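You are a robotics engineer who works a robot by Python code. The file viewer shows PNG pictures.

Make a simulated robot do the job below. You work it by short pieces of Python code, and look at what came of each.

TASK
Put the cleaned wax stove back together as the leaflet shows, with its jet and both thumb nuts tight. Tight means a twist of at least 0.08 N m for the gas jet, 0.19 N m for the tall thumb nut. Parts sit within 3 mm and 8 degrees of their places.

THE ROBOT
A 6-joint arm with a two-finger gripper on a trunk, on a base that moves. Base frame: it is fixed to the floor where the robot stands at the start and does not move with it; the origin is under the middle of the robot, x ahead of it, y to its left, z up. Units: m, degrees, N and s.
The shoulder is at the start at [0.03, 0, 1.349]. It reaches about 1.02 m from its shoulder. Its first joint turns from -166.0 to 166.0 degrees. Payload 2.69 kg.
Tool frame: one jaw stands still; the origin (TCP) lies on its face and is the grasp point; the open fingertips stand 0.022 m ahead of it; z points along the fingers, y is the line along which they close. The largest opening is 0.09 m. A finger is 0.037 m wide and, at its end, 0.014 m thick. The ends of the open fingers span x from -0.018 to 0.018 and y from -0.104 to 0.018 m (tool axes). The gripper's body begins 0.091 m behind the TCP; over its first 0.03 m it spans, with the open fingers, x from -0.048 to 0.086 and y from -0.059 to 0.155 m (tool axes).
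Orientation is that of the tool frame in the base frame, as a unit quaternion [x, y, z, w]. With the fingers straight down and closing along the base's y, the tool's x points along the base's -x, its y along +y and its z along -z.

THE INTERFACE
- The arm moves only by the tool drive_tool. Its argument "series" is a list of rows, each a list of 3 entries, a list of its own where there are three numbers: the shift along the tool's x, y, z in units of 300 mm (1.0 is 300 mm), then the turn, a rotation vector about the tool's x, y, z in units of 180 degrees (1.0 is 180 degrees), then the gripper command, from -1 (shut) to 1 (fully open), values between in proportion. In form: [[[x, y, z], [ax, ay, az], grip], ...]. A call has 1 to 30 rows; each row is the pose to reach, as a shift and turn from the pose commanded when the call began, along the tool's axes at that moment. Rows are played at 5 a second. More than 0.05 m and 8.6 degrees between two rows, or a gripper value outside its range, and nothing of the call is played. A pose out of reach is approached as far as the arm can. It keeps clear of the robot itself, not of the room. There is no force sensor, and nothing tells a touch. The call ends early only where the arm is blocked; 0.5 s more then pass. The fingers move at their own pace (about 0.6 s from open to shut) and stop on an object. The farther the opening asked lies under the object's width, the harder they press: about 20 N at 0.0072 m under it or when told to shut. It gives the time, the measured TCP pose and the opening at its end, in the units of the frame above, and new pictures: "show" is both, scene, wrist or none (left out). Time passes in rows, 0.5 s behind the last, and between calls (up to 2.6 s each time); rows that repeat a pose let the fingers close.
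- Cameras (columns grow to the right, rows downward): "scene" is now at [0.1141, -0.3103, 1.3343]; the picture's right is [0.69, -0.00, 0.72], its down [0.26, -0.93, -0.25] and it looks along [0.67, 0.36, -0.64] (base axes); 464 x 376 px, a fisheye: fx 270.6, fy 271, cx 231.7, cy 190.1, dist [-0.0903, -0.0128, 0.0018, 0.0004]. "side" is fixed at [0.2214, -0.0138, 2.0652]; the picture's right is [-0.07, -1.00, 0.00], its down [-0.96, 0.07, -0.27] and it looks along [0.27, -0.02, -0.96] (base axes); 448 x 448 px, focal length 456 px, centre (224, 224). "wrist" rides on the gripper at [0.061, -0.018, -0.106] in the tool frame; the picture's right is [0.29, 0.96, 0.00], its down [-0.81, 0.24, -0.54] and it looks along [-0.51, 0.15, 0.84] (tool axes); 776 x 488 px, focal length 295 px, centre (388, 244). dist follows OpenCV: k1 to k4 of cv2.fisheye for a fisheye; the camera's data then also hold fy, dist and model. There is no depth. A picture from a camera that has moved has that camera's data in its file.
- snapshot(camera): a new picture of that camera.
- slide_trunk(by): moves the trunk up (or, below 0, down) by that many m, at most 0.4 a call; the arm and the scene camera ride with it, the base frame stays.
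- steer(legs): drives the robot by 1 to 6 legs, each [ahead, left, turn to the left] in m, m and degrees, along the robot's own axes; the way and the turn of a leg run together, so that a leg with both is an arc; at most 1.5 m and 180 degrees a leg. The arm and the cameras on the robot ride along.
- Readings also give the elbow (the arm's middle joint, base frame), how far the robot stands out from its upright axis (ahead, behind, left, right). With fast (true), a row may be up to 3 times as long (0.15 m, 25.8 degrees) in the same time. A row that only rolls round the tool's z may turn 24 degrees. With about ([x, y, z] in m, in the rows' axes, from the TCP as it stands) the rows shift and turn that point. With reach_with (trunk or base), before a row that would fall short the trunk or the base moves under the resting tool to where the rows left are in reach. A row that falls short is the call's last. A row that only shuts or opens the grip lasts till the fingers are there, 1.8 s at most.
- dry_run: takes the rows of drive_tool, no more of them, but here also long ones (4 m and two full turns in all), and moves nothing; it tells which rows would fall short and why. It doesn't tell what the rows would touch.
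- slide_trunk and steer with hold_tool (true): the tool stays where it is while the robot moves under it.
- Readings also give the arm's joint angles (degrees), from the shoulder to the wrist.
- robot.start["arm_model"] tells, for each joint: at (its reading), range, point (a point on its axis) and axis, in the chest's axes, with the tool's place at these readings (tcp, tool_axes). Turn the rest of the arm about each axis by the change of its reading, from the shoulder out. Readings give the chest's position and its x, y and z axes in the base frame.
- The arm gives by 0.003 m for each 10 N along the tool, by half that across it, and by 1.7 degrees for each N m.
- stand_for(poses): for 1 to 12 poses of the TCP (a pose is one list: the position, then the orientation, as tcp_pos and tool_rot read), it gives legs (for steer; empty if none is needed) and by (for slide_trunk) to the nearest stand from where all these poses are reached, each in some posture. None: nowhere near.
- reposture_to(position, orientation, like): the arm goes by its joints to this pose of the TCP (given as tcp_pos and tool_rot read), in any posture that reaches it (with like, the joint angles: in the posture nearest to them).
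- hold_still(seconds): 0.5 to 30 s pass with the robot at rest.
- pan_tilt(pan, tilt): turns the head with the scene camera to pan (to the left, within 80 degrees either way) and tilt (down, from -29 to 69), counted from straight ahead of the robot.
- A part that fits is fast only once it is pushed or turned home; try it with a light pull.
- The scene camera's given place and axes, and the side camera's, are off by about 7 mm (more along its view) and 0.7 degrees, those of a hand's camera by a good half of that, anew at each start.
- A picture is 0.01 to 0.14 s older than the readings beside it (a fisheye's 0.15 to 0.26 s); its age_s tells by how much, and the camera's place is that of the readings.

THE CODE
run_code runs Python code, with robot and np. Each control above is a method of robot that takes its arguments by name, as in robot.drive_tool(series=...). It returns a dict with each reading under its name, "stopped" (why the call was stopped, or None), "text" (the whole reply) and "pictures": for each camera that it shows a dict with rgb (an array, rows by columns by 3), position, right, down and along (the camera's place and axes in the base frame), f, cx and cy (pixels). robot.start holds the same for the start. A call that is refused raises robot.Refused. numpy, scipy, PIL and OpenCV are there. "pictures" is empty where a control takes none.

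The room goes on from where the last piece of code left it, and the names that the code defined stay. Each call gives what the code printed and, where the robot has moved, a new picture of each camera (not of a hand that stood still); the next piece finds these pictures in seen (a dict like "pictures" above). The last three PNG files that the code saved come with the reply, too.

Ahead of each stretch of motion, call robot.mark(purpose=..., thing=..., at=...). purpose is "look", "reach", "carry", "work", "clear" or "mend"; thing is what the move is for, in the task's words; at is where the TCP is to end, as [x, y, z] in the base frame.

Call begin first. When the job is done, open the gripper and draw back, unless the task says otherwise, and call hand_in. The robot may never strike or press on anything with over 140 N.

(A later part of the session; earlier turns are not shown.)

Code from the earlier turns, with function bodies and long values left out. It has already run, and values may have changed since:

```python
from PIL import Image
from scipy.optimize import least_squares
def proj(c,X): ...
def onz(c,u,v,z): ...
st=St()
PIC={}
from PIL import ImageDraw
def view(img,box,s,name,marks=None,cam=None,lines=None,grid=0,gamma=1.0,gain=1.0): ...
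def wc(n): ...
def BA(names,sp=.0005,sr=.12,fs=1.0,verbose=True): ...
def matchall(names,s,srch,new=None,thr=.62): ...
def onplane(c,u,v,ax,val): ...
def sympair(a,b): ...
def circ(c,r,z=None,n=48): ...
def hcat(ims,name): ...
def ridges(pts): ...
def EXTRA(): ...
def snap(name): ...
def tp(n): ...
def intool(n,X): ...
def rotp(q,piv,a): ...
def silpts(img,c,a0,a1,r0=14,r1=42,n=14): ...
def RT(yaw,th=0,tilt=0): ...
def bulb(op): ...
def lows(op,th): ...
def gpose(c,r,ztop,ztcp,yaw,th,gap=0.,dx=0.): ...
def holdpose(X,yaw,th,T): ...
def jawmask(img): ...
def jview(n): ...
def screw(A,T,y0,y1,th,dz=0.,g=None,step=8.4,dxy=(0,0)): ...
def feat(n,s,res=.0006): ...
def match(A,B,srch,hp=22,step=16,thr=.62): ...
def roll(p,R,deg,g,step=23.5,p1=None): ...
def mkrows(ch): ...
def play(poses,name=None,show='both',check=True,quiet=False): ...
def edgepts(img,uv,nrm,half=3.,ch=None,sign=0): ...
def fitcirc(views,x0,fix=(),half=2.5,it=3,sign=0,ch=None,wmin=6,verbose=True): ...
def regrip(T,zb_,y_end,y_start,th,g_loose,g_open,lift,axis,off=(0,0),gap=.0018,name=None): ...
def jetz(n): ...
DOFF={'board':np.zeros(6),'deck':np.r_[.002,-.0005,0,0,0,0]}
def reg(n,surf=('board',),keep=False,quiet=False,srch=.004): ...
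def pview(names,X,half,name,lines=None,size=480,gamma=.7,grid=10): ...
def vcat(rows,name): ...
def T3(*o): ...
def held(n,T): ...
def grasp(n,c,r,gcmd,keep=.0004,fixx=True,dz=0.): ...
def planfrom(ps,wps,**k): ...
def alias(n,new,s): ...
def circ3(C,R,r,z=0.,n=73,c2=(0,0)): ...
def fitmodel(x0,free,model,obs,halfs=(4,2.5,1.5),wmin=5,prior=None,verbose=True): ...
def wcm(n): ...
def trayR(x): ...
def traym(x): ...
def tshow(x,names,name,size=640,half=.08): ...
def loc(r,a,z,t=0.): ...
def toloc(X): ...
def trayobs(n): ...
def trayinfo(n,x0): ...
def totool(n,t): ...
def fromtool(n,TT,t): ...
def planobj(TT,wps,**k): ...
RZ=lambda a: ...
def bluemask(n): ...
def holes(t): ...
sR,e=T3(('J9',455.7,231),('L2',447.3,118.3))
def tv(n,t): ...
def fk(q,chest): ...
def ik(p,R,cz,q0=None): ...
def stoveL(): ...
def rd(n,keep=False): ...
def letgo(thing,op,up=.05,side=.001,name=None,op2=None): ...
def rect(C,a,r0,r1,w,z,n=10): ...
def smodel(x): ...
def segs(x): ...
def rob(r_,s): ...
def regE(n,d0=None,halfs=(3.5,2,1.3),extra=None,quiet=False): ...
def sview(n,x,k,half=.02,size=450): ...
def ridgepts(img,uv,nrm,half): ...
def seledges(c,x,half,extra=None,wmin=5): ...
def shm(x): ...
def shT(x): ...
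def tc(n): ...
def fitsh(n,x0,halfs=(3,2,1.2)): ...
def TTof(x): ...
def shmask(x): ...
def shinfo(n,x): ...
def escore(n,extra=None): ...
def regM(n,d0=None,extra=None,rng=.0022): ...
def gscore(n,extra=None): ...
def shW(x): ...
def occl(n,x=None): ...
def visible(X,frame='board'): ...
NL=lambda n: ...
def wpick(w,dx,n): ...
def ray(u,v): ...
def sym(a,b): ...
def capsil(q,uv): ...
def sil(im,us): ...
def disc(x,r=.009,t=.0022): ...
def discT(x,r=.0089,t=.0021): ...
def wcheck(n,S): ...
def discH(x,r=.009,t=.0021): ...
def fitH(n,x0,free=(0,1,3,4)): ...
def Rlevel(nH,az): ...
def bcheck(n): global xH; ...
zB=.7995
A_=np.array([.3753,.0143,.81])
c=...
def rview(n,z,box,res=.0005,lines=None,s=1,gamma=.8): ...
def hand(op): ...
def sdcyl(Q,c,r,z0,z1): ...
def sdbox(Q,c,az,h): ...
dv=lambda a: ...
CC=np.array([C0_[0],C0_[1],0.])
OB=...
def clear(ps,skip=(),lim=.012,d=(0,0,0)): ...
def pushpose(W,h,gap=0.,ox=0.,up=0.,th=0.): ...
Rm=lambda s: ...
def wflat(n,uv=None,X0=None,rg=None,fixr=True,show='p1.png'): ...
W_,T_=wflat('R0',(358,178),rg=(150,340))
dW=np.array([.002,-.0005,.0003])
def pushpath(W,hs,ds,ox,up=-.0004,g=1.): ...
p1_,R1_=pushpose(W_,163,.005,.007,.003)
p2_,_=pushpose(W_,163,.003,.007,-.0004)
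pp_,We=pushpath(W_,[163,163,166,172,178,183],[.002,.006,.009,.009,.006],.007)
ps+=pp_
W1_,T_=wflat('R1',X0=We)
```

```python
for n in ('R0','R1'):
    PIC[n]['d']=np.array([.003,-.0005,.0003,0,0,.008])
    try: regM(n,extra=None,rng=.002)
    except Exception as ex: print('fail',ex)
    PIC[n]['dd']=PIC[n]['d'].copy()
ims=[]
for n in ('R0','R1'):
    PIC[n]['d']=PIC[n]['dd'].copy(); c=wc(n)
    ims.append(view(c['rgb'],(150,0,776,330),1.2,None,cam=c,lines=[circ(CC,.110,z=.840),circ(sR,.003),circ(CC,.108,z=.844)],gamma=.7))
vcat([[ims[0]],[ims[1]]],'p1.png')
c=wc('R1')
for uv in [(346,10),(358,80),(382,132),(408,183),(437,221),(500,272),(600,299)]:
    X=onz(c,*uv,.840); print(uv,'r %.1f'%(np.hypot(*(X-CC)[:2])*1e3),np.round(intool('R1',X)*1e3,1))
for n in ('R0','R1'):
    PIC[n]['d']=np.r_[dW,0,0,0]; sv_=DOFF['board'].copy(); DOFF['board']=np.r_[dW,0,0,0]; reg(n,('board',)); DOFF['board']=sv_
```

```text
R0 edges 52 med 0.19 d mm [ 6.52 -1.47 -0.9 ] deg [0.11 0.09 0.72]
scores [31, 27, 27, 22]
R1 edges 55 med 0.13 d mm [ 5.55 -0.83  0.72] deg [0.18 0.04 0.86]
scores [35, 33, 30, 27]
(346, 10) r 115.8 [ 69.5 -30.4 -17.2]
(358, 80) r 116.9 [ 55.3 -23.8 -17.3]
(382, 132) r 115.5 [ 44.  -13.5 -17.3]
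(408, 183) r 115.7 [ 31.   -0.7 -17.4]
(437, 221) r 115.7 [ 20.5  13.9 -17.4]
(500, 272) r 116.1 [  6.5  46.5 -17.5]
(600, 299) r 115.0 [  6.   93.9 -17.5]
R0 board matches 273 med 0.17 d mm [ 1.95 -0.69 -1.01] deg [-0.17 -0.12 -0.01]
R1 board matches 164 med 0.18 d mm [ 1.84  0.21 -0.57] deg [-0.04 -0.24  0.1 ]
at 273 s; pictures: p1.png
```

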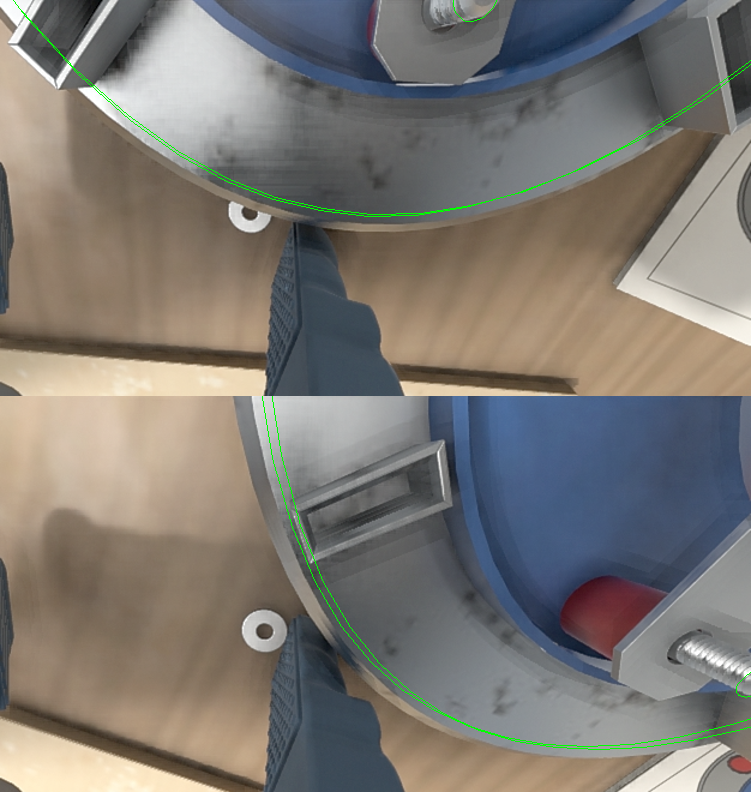

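```python
OB['base']=('c',CC,.116,.79,.844)
_clear=clear
def clear(ps,skip=(),lim=.012,d=(0,0,0),hard=None):
    import io,contextlib
    b=io.StringIO()
    with contextlib.redirect_stdout(b): _clear(ps,skip,lim,d)
    s=b.getvalue().strip(); print(s)
    vals=[float(t.split()[-1].split('@')[0]) for t in s.split(';')[1].split(',') if t.strip()]
    if hard is not None and vals and min(vals)<hard*1e3: raise RuntimeError('too close')
uA=dv(128.6)
Wg=np.array([.3744,.0408,0])+dv(17)*.008
W0_=W1_+dv(183)*.024+dv(191)*.014
hd=np.degrees(np.arctan2(*(Wg-W0_)[[1,0]]))%360; Ls=np.hypot(*(Wg-W0_)[:2]); print(hd,Ls)
hd+=1.0
ds=[.009,.015,.014]+list(np.array([1,1,1,1,1,.6])/5.6*Ls)
pp_,We=pushpath(W1_,[183,183,183,hd-8,hd,hd,hd,hd,hd,hd],ds,[.007,.007,.007,.006,.005,.004,.003,.002,.002],up=-.0006)
clear(pp_,d=dW+[.002,0,0],skip=('bench',)); clear(pp_[1:],d=dW+[.002,0,0],skip=('bench',),hard=.002); print(We)
robot.mark(purpose='mend',thing='washer',at=[float(a) for a in pp_[-1][0]])
r=play(pp_,'R2',show='wrist')
reg('R2',('board',)); W2_,T_=wflat('R2',X0=We)
```

```text
202.5854965261436 0.09324341812558723
9 rows; fix-base 1.1@0, mov-board 9.6@3
8 rows; fix-base 9.2@0, mov-board 9.6@2
[0.3822 0.0431 0.8016]
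Traceback (most recent call last):
  File "code179", line 19, in <module>
    r=play(pp_,'R2',show='wrist')
  File "code42", line 19, in play
    r=robot.drive_tool(series=rows,**({'show':show} if last and show else {}))
Refused: row 3 steps farther than a row can; nothing moved
at 273 s; pictures: scene, wrist, side
```

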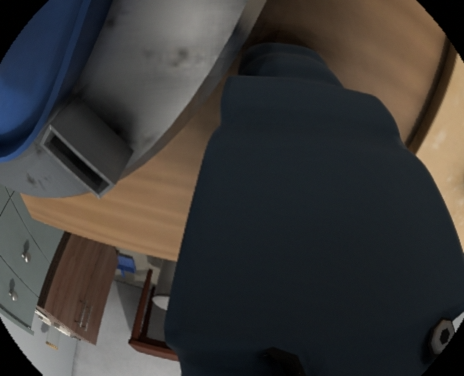

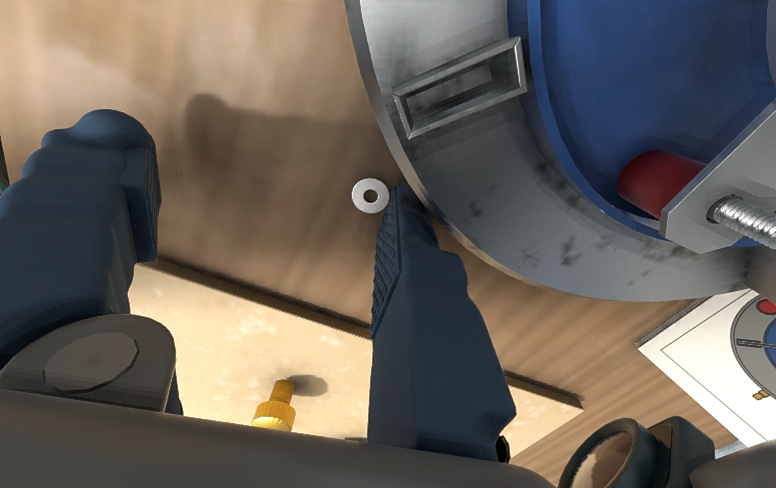

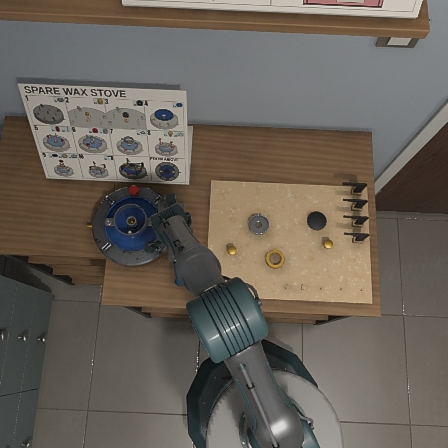

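```python
hd=204.5
pp_,We=pushpath(W1_,[183,183,185,192,199,hd,hd,hd,hd,hd],ds,[.007,.007,.007,.006,.005,.004,.003,.002,.002],up=-.0006)
clear(pp_[1:],d=dW+[.002,0,0],skip=('bench',),hard=.002); print(We)
robot.mark(purpose='mend',thing='washer',at=[float(a) for a in pp_[-1][0]])
r=play(pp_,'R2',show='wrist')
reg('R2',('board',)); W2_,T_=wflat('R2',X0=We)
```

```text
8 rows; fix-base 8.7@0, mov-board 11.6@3
[0.382  0.0438 0.8016]
t 275.6 tcp [0.3946 0.0456 0.8232] yaw -65.7 err mm [ 4.7 -1.   1.6] rot err [-0.09 -0.35 -0.16] open 0.0898 J [-26.8, 23.4, 0.0, 129.5, -0.5, 26.7, 93.0] chestz 1.0196 stop None
R2 board matches 364 med 0.16 d mm [ 2.21 -0.13  0.27] deg [-0.03 -0.37  0.09]
circle [381.99  46.34 801.6    9.  ] n 72 med 0.19
washer [0.382  0.0463 0.8016] in tool [ 4.1 -9.4 20.2]
at 276 s; pictures: scene, wrist, side, p1.png
```

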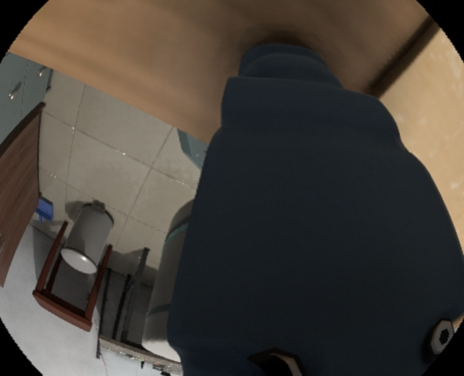

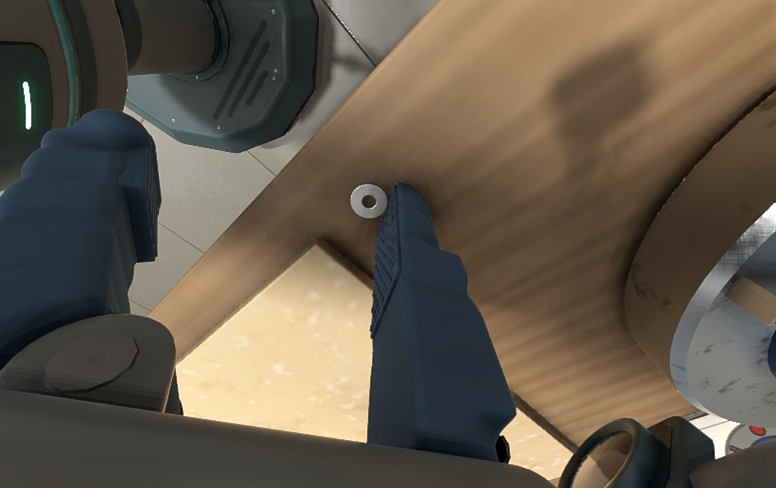

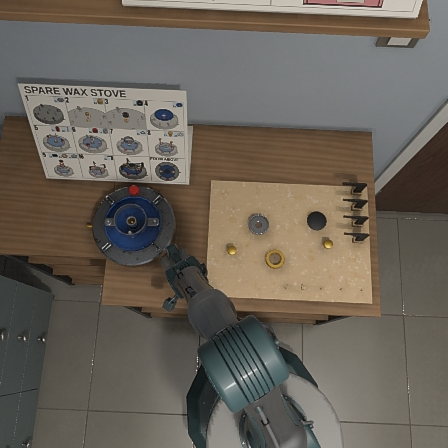

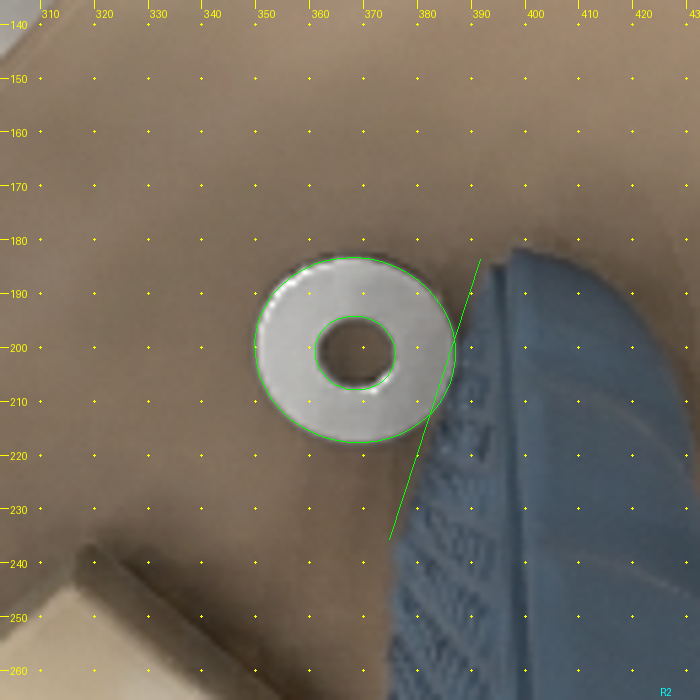

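```python
def boardL(A,az=-6.4):
    return [np.array([A+dv(az)*.05,A,A+dv(az-90)*.05]),np.array([A,[A[0],A[1],zB]]),np.array([A+dv(az)*.05,A,A+dv(az-90)*.05])-[0,0,A[2]-zB]]
im=pview(['R2'],A_,.015,None,lines=boardL(A_),size=700,gamma=.8)+pview(['R2'],A_,.015,None,size=700,gamma=.8); hcat(im,'p1.png')
def curve(W,h0,ox0,L0,Rc,h1=308.6,ox1=.001,k=.28,N=14):
    W=np.array(W,float); out=[]; hs=np.r_[h0,h0+3,np.linspace(h0+3,h1,N)[1:]]; oxs=np.linspace(ox0,ox1,len(hs))
    for i in range(1,len(hs)):
        dh=np.radians(hs[i]-hs[i-1]); hm=(hs[i]+hs[i-1])/2; s=Rc*dh+(L0 if i==1 else L0*.5 if i==2 else 0)
        # tangential travel of the disc: k*(pad's travel at the contact)
        t=k/(1-k)*(.009*dh-(oxs[i]-oxs[i-1]))
        W=W+dv(hm)*s+dv(hm-90)*t; out.append((W.copy(),hs[i],oxs[i]))
    return out
tg=A_+uA*.0125
o=least_squares(lambda q:(curve(W2_,204.5,.0041,*q)[-1][0]-tg)[:2],[.005,.012],x_scale=.001); print(o.x,o.fun)
for W,h,ox in curve(W2_,204.5,.0041,*o.x): print(W,round(h),ox)
```

```text
[0.0021 0.0146] [0. 0.]
[0.3793 0.0453 0.8016] 208 0.0038785714285714287
[0.3764 0.0442 0.8016] 215 0.0036571428571428575
[0.3745 0.0434 0.8016] 223 0.003435714285714286
[0.3728 0.0424 0.8016] 231 0.0032142857142857147
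[0.3712 0.0411 0.8016] 239 0.002992857142857143
[0.3698 0.0396 0.8016] 246 0.0027714285714285714
[0.3686 0.0379 0.8016] 254 0.00255
[0.3676 0.0361 0.8016] 262 0.002328571428571429
[0.3669 0.0341 0.8016] 270 0.0021071428571428573
[0.3665 0.0321 0.8016] 277 0.0018857142857142857
[0.3663 0.0301 0.8016] 285 0.0016642857142857145
[0.3664 0.028  0.8016] 293 0.0014428571428571429
[0.3668 0.026  0.8016] 301 0.0012214285714285717
[0.3675 0.0241 0.8016] 309 0.001
at 276 s; pictures: p1.png
```

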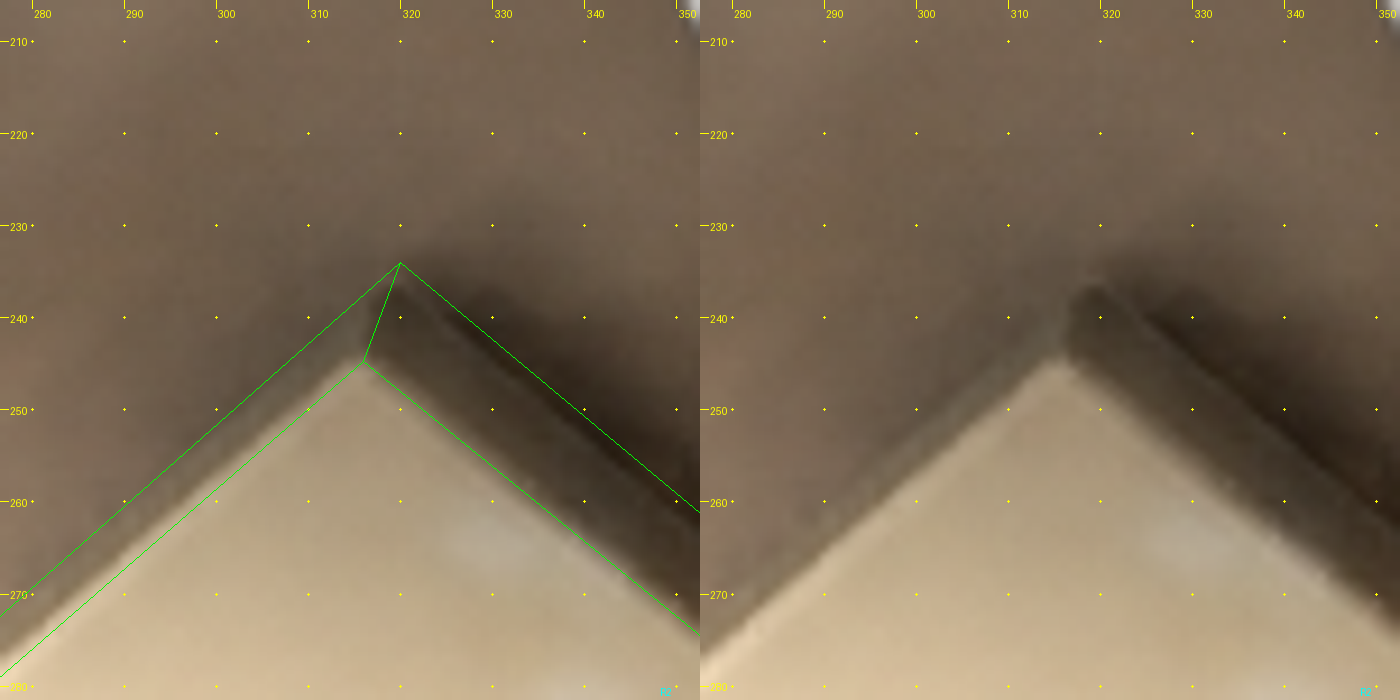

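```python
dW=np.array([.0022,-.0004,.0002])
cv_=curve(W2_,204.5,.0041,*o.x)[:8]
ps=[]
for W,h,ox in cv_:
    p,R=pushpose(W,h,-.0006,ox,-.0005); ps.append((p-dW,R,1.))
clear(ps,d=dW,skip=('bench',),hard=.002)
robot.mark(purpose='mend',thing='washer',at=[float(a) for a in ps[-1][0]])
r=play(ps,'R3',show='wrist')
DOFF['board']=PIC['R2']['d'].copy(); reg('R3',('board',)); W3_,T_=wflat('R3',X0=cv_[-1][0]); print(cv_[-1])
```

```text
8 rows; mov-board 8.8@7
t 277.7 tcp [0.3727 0.0426 0.8216] yaw -8.3 err mm [ 3.7 -2.9 -0.2] rot err [-0.01 -0.11 -0.2 ] open 0.0898 J [-27.9, 21.9, 0.0, 132.6, -0.2, 25.3, 36.4] chestz 1.0196 stop None
R3 board matches 102 med 0.28 d mm [ 1.46 -0.54 -0.46] deg [-0.01 -0.03 -0.03]
circle [369.37  35.41 801.6    9.  ] n 72 med 0.12
washer [0.3694 0.0354 0.8016] in tool [-0.2 -9.6 19.7]
(array([0.3676, 0.0361, 0.8016]), np.float64(261.9384615384615), np.float64(0.002328571428571429))
at 278 s; pictures: scene, wrist, side, p1.png
```

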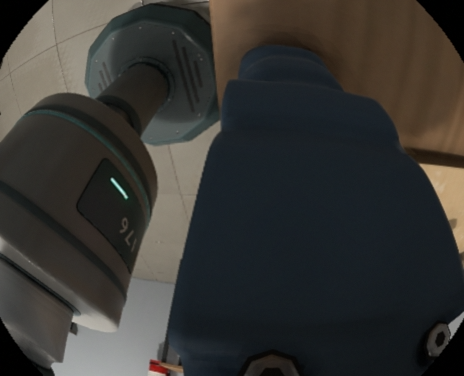

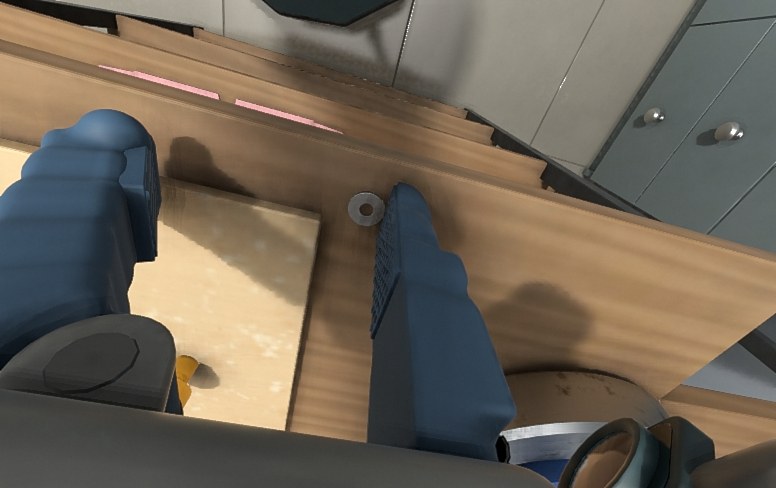

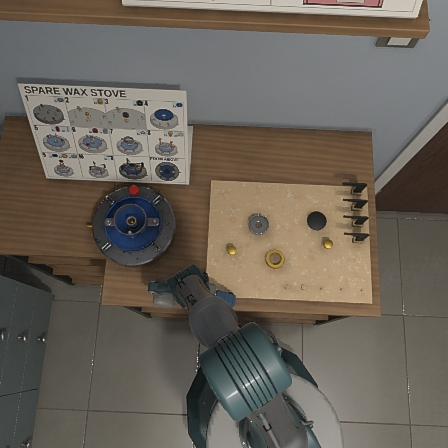

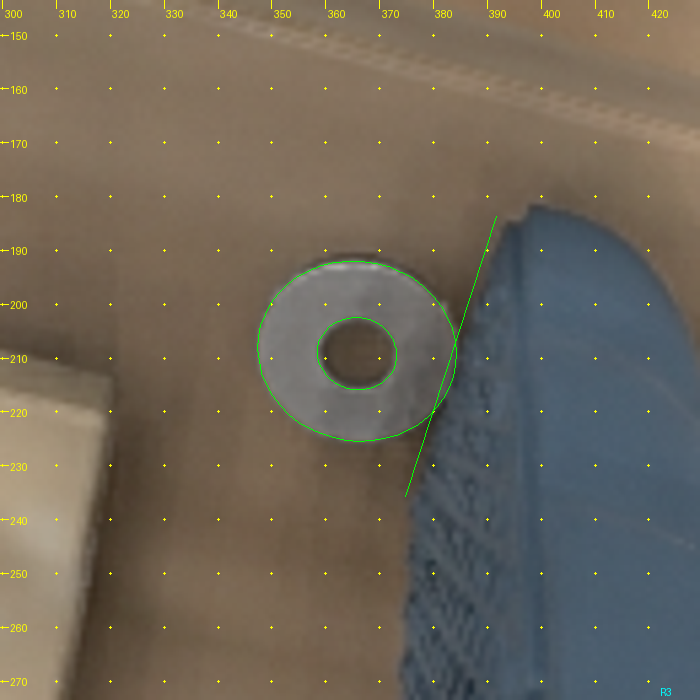

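```python
def curve2(W,h0,ox0,L0,Rc,h1=308.6,ox1=.001,k=.15,N=6):
    W=np.array(W,float); out=[]; hs=np.r_[h0,h0,np.linspace(h0,h1,N+1)[1:]]; oxs=np.r_[ox0,np.linspace(ox0,ox1,N+1)]
    for i in range(1,len(hs)):
        dh=np.radians(hs[i]-hs[i-1]); hm=(hs[i]+hs[i-1])/2; s=Rc*dh+(L0*.6 if i==1 else L0*.4 if i==2 else 0)
        t=k/(1-k)*(.009*dh-(oxs[i]-oxs[i-1])); W=W+dv(hm)*s+dv(hm-90)*t; out.append((W.copy(),hs[i],oxs[i]))
    return out
tg=A_+uA*.012
o=least_squares(lambda q:(curve2(W3_,261.9,-.0002,*q)[-1][0]-tg)[:2],[.005,.005],x_scale=.001); print(o.x,o.fun)
cv_=curve2(W3_,261.9,-.0002,*o.x); dW=np.array([.0015,-.0005,0.]); ps=[]
for W,h,ox in cv_:
    p,R=pushpose(W,h,-.0005,ox,-.0006); ps.append((p-dW,R,1.))
clear(ps,d=dW,skip=('bench',),hard=.002)
assert o.x[1]>0
robot.mark(purpose='mend',thing='washer',at=[float(a) for a in ps[-1][0]])
r=play(ps,'R4',show='wrist')
DOFF['board']=PIC['R3']['d'].copy(); reg('R4',('board',)); W4_,T_=wflat('R4',X0=cv_[-1][0],show=None); e=W4_-A_; print('along %.1f lateral %.1f'%(e@uA*1e3,e@dv(38.6)*1e3))
pview(['R4'],W4_,.025,'p1.png',lines=boardL(A_)+[circ(W4_,.009)],size=800)
```

```text
[0.0095 0.0026] [-0.  0.]
7 rows; mov-board 8.7@0
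t 279.5 tcp [0.3636 0.0313 0.8225] yaw 38.6 err mm [ 2.4 -0.9  0.6] rot err [-0.25  0.03  0.04] open 0.0898 J [-26.9, 20.8, 0.0, 134.6, -0.4, 24.5, -11.4] chestz 1.0196 stop None
R4 board matches 29 med 0.21 d mm [ 1.14  0.6  -1.02] deg [-0.15 -0.34  0.18]
circle [368.25  23.99 801.6    9.  ] n 72 med 0.11
washer [0.3683 0.024  0.8016] in tool [  1.  -10.5  19.3]
along 12.0 lateral 0.5
at 279 s; pictures: scene, wrist, side, p1.png
```

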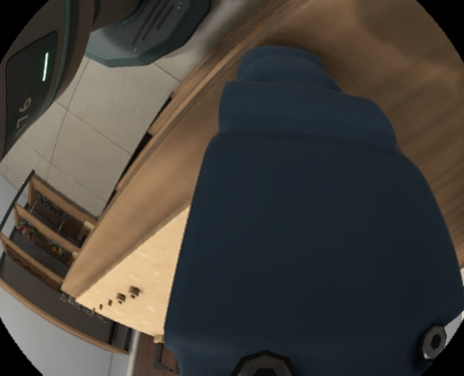

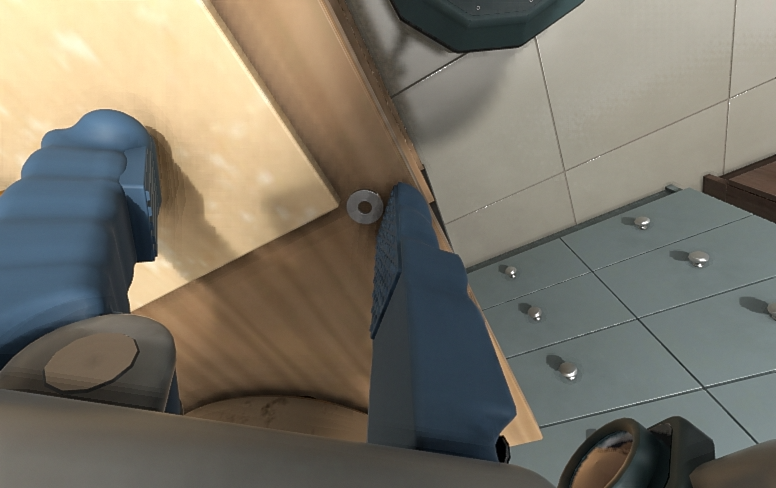

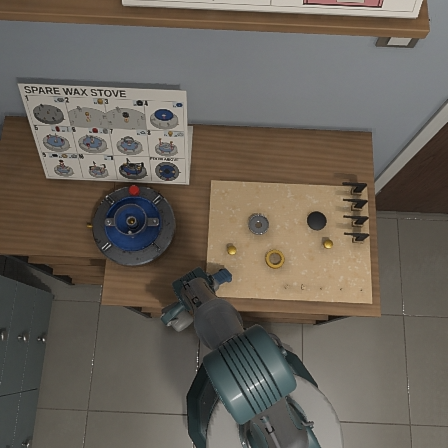

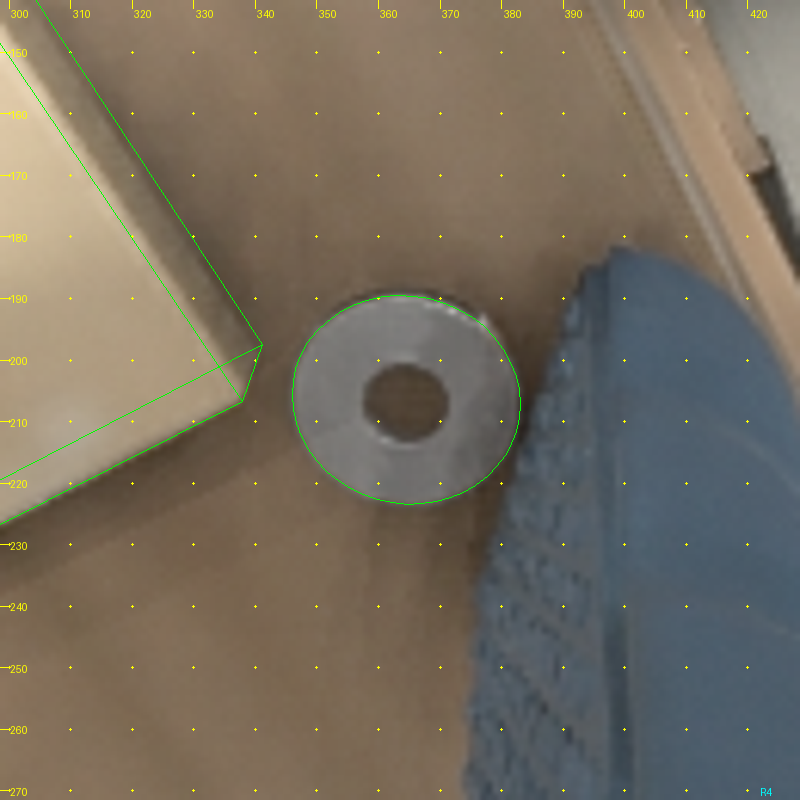

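```python
pF0=st.p.copy(); RF=st.R; hF=dv(308.6); d0F=.0221
def fpose(d,h): return (pF0+hF*(d0F-d)+[0,0,h]+dv(38.6)*-.0003,RF,1.)
seq=[(.0185,0),(.0169,0),(.0168,.0003)]
for phi in (7,15,24,34,45):
    a=np.radians(phi); seq.append((.018*np.cos(a)+.001*np.sin(a)-.0012-.0014*np.sin(a),.0003+.017*np.sin(a)))
print(np.round(np.array(seq)*1e3,1))
ps=[fpose(*s) for s in seq]
robot.mark(purpose='mend',thing='washer',at=[float(a) for a in ps[-1][0]])
r=play(ps,'R5',show='wrist')
DOFF['board']=PIC['R4']['d'].copy(); reg('R5',('board',))
pview(['R5'],A_+uA*.008,.025,'p1.png',lines=boardL(A_),size=800)
```

```text
[[18.5  0. ]
 [16.9  0. ]
 [16.8  0.3]
 [16.6  2.4]
 [16.1  4.7]
 [15.1  7.2]
 [13.5  9.8]
 [11.2 12.3]]
t 281.5 tcp [0.3712 0.0232 0.8327] yaw 38.4 err mm [ 3.5 -0.4 -1.5] rot err [-0.15  0.07 -0.17] open 0.0898 J [-25.1, 19.4, 0.0, 134.1, -0.3, 26.4, -13.1] chestz 1.0196 stop None
R5 board matches 71 med 0.32 d mm [ 0.85 -0.33 -1.97] deg [-0.03 -0.09  0.18]
at 282 s; pictures: scene, wrist, side, p1.png
```

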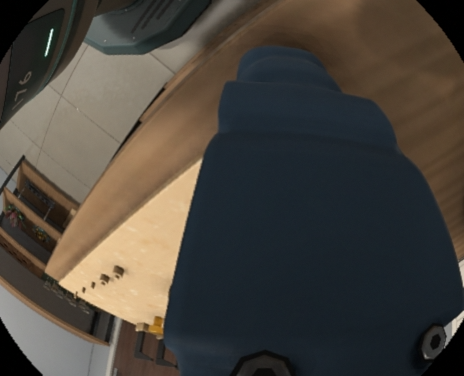

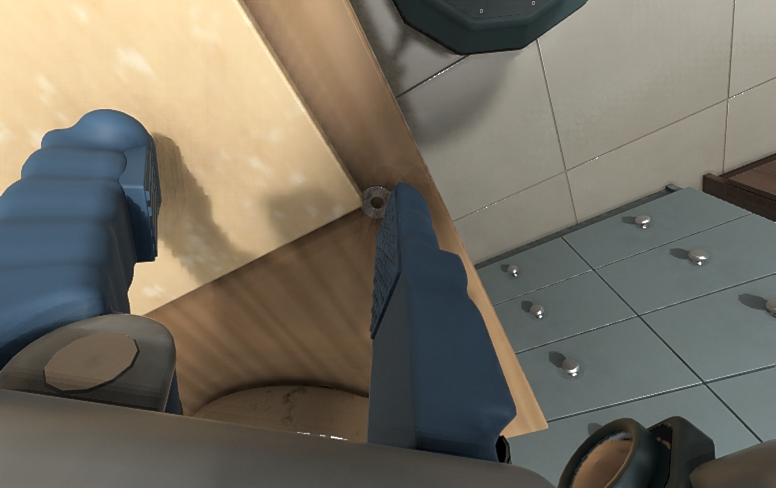

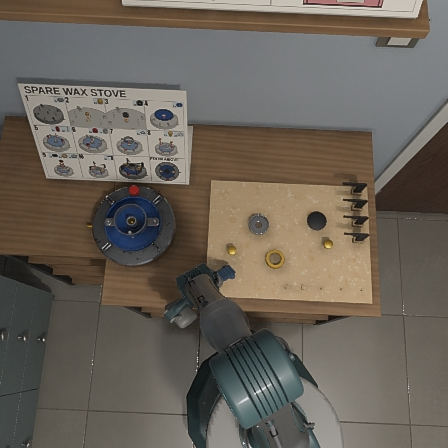

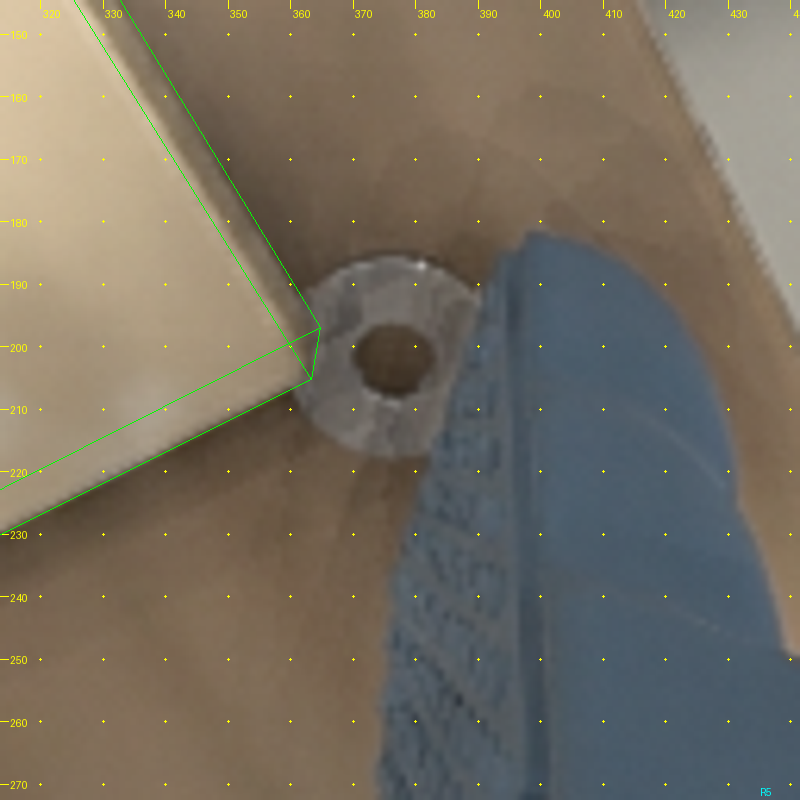

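```python
c=wc('R5'); X0=onz(c,376.5,202,zB+.0021)
x=fitcirc([(c,(50,130,215,290))],[X0[0],X0[1],zB+.0021,.009],fix=(2,),half=2.0,sign=0,wmin=3)
xh_=fitcirc([(c,None)],[X0[0],X0[1],zB+.0021,.0036],fix=(2,),half=1.5,sign=0,wmin=3)
for q in (x,xh_):
    e=q[:3]-A_; print('along %.1f lateral %.1f'%(e@uA*1e3,e@dv(38.6)*1e3), np.round(intool('R5',q[:3])*1e3,1))
print(np.round(intool('R5',A_)*1e3,1))
im=pview(['R5'],A_+uA*.006,.012,None,lines=boardL(A_)+[circ(x[:3],.009),circ(x[:3],.0036)],size=700,gamma=.8)+pview(['R5'],A_+uA*.006,.012,None,size=700,gamma=.8); hcat(im,'p1.png')
im=pview(['R0'],A_+dv(-6.4)*.16,.03,None,size=700,gamma=.5)+pview(['R1'],A_+dv(-6.4)*.09,.03,None,size=700,gamma=.5); hcat(im,'p2.png')
```

```text
circle [371.43  19.51 801.6    9.01] n 33 med 0.11
circle [371.38  19.56 801.6    3.39] n 72 med 0.12
along 6.5 lateral 0.2 [ 0.1 -4.7 30.7]
along 6.6 lateral 0.2 [ 0.1 -4.6 30.7]
[  0.3 -11.2  22.3]
at 282 s; pictures: p1.png, p2.png
```

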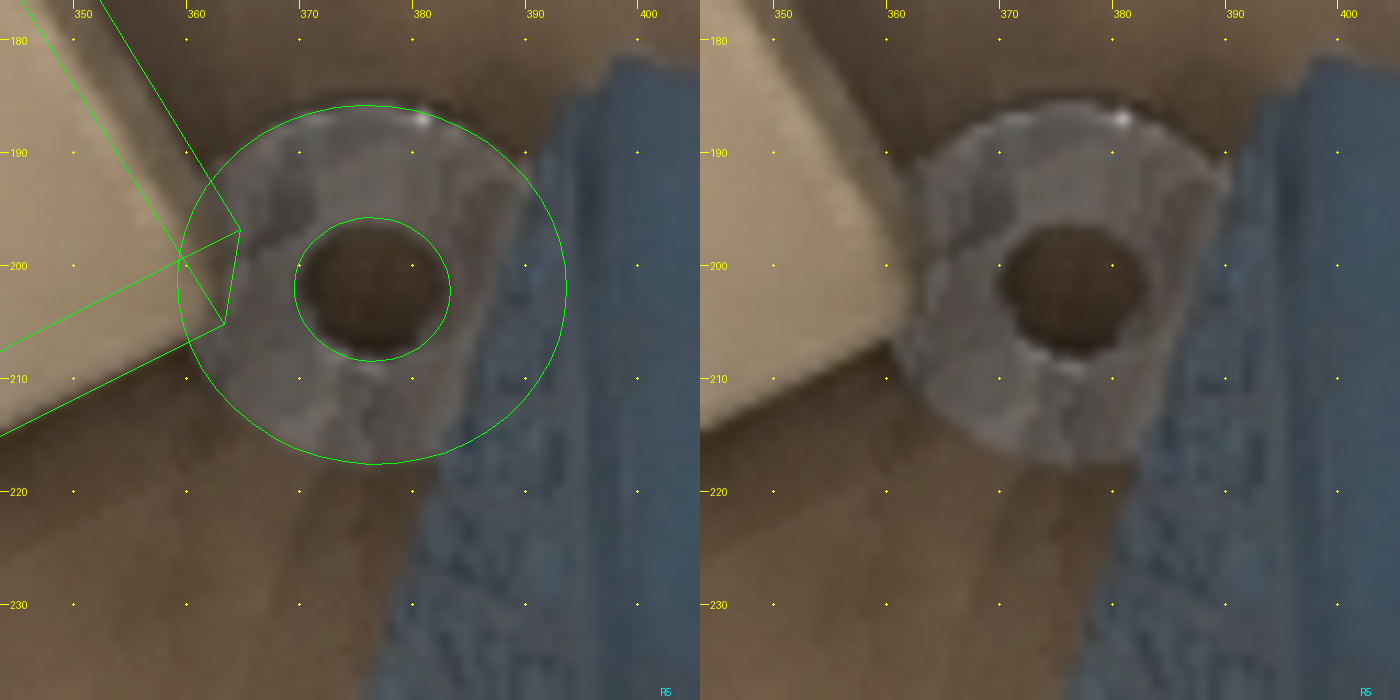

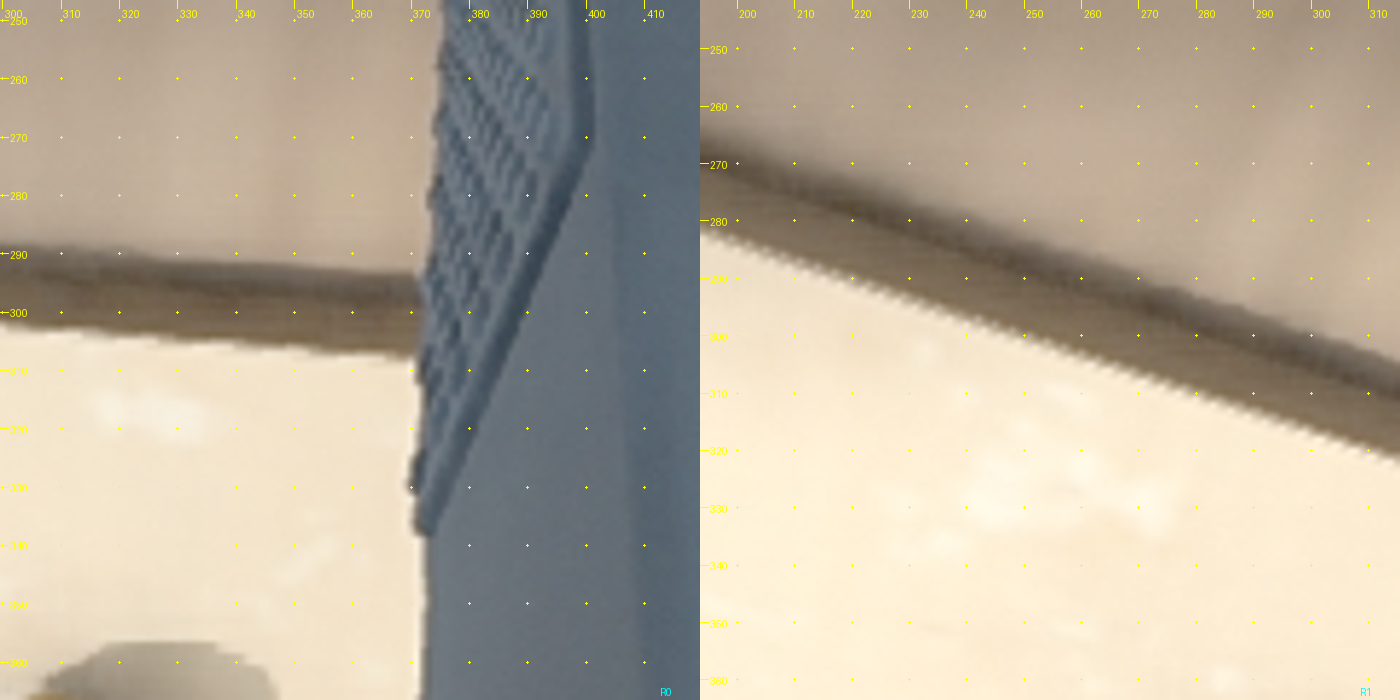

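```python
seq=[(.0125,.006),(.0127,.002),(.0127,.0005),(.014,.0005),(.0158,.0005),(.0158,.0005),(.0163,.005),(.021,.006),(.023,.003)]
ps=[fpose(*s) for s in seq]
robot.mark(purpose='mend',thing='washer',at=[float(a) for a in ps[-1][0]])
r=play(ps,'R6',show='wrist')
reg('R6',('board',))
def wrel(n,al=.009,rg=None):
    c=wc(n); X0=A_+uA*al; X0[2]=zB+.0021
    x=fitcirc([(c,None)],[X0[0],X0[1],zB+.0021,.0035],fix=(2,3),half=4.5,sign=1,wmin=3,it=5)
    x=fitcirc([(c,rg)],[x[0],x[1],zB+.0021,.009],fix=(2,),half=2.0,sign=0,wmin=3)
    e=x[:3]-A_; print('along %.1f lateral %.1f'%(e@uA*1e3,e@dv(38.6)*1e3),'washer in tool',np.round(intool(n,x[:3])*1e3,1),'corner',np.round(intool(n,A_)*1e3,1))
    im=pview([n],A_+uA*.008,.016,None,lines=boardL(A_)+[circ(x[:3],.009),circ(x[:3],.0036)],size=700,gamma=.8)+pview([n],A_+uA*.008,.016,None,size=700,gamma=.8); hcat(im,'p1.png'); return x[:3]
W6_=wrel('R6',.008,(30,140,220,320))
```

```text
t 283.7 tcp [0.3636 0.0322 0.8248] yaw 38.4 err mm [ 3.2 -0.5 -0.1] rot err [-0.15  0.07 -0.17] open 0.0898 J [-26.9, 20.4, 0.0, 134.6, -0.4, 24.9, -11.2] chestz 1.0196 stop None
R6 board matches 33 med 0.27 d mm [ 1.2  -0.1  -1.42] deg [-0.09 -0.46  0.11]
circle [371.13  19.95 801.6    3.5 ] n 72 med 0.21
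circle [371.12  19.96 801.6    8.99] n 44 med 0.10
along 7.0 lateral 0.3 washer in tool [  0.6 -15.7  22. ] corner [  0.8 -22.8  13.6]
at 284 s; pictures: scene, wrist, side, p1.png
```

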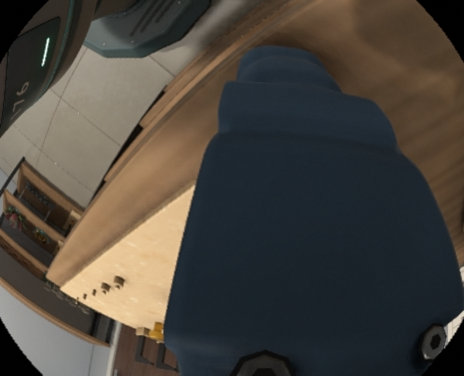

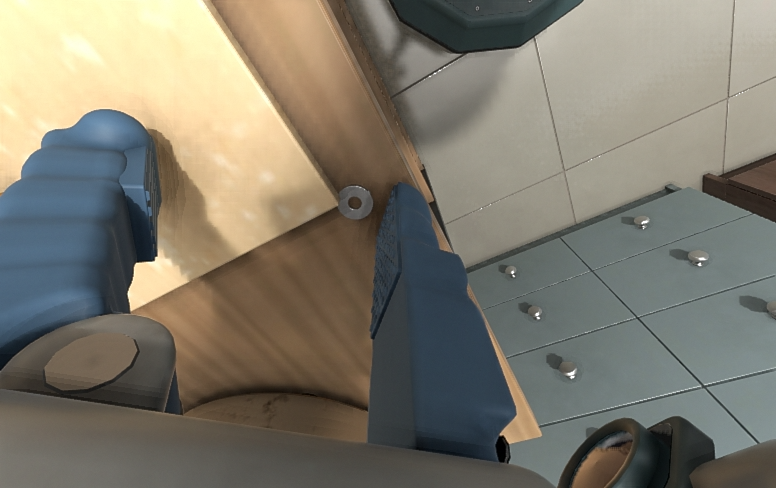

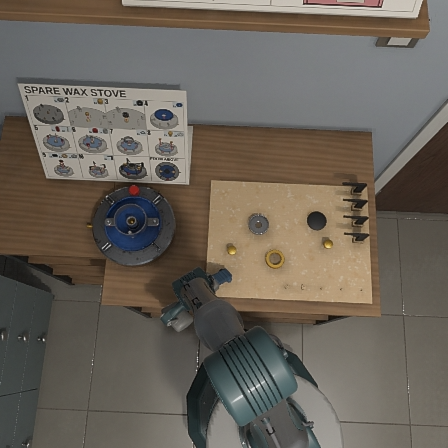

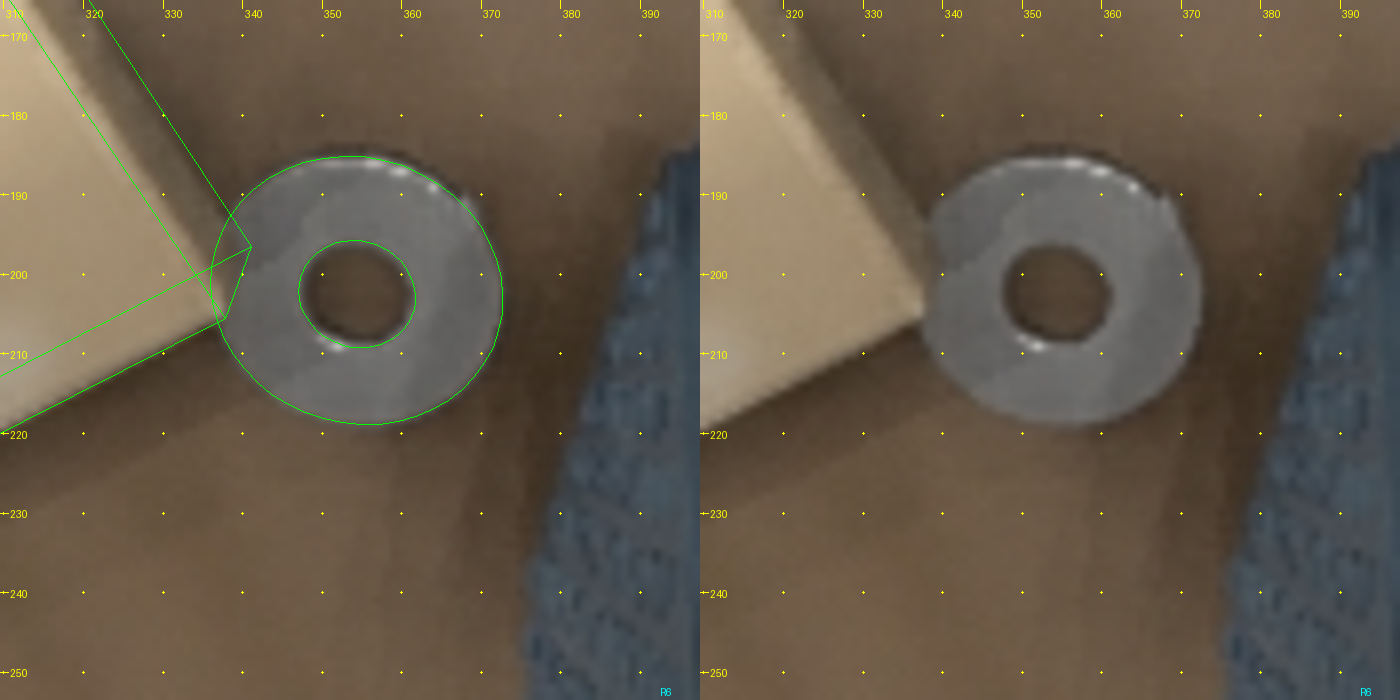

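```python
def zoom(n,X,h,size=520,lo=None,hi=None,lines=None,it=Image.LANCZOS):
    c=wc(n); u,v=proj(c,X)[0]; u=int(round(u)); v=int(round(v)); a=c['rgb'][v-h:v+h,u-h:u+h].astype(float)
    lo=np.percentile(a,1) if lo is None else lo; hi=np.percentile(a,97) if hi is None else hi
    a=(np.clip((a-lo)/(hi-lo),0,1)**.75*255).astype(np.uint8); im=Image.fromarray(a).resize((size,size),it); d=ImageDraw.Draw(im); s=size/(2*h)
    for L_ in (lines or []): d.line([((q[0]+.5-u+h)*s,(q[1]+.5-v+h)*s) for q in proj(c,L_)],fill=(0,255,0))
    d.text((size-40,size-14),n,fill=(0,255,255)); return im
Ab=A_-[0,0,.005]
vcat([[zoom(n,Ab,18) for n in ('R2','R3','R4')],[zoom(n,Ab,18) for n in ('R5','R6','U0')]],'p1.png')
vcat([[zoom(n,Ab,18,lines=boardL(A_)) for n in ('R2','R3','R4')],[zoom(n,Ab,18,lines=boardL(A_)) for n in ('R5','R6','U0')]],'p2.png')
Ar=onz(wc('R1'),583,408,.81); print(Ar)
vcat([[zoom('R0',Ar,25),zoom('R1',Ar,25),zoom('J28',Ab,25)],[zoom('J21',Ab,25),zoom('W5',Ab,25),zoom('S10',Ab,25)]],'p3.png')
```

```text
[ 0.7099 -0.0213  0.81  ]
at 284 s; pictures: p1.png, p2.png, p3.png
```

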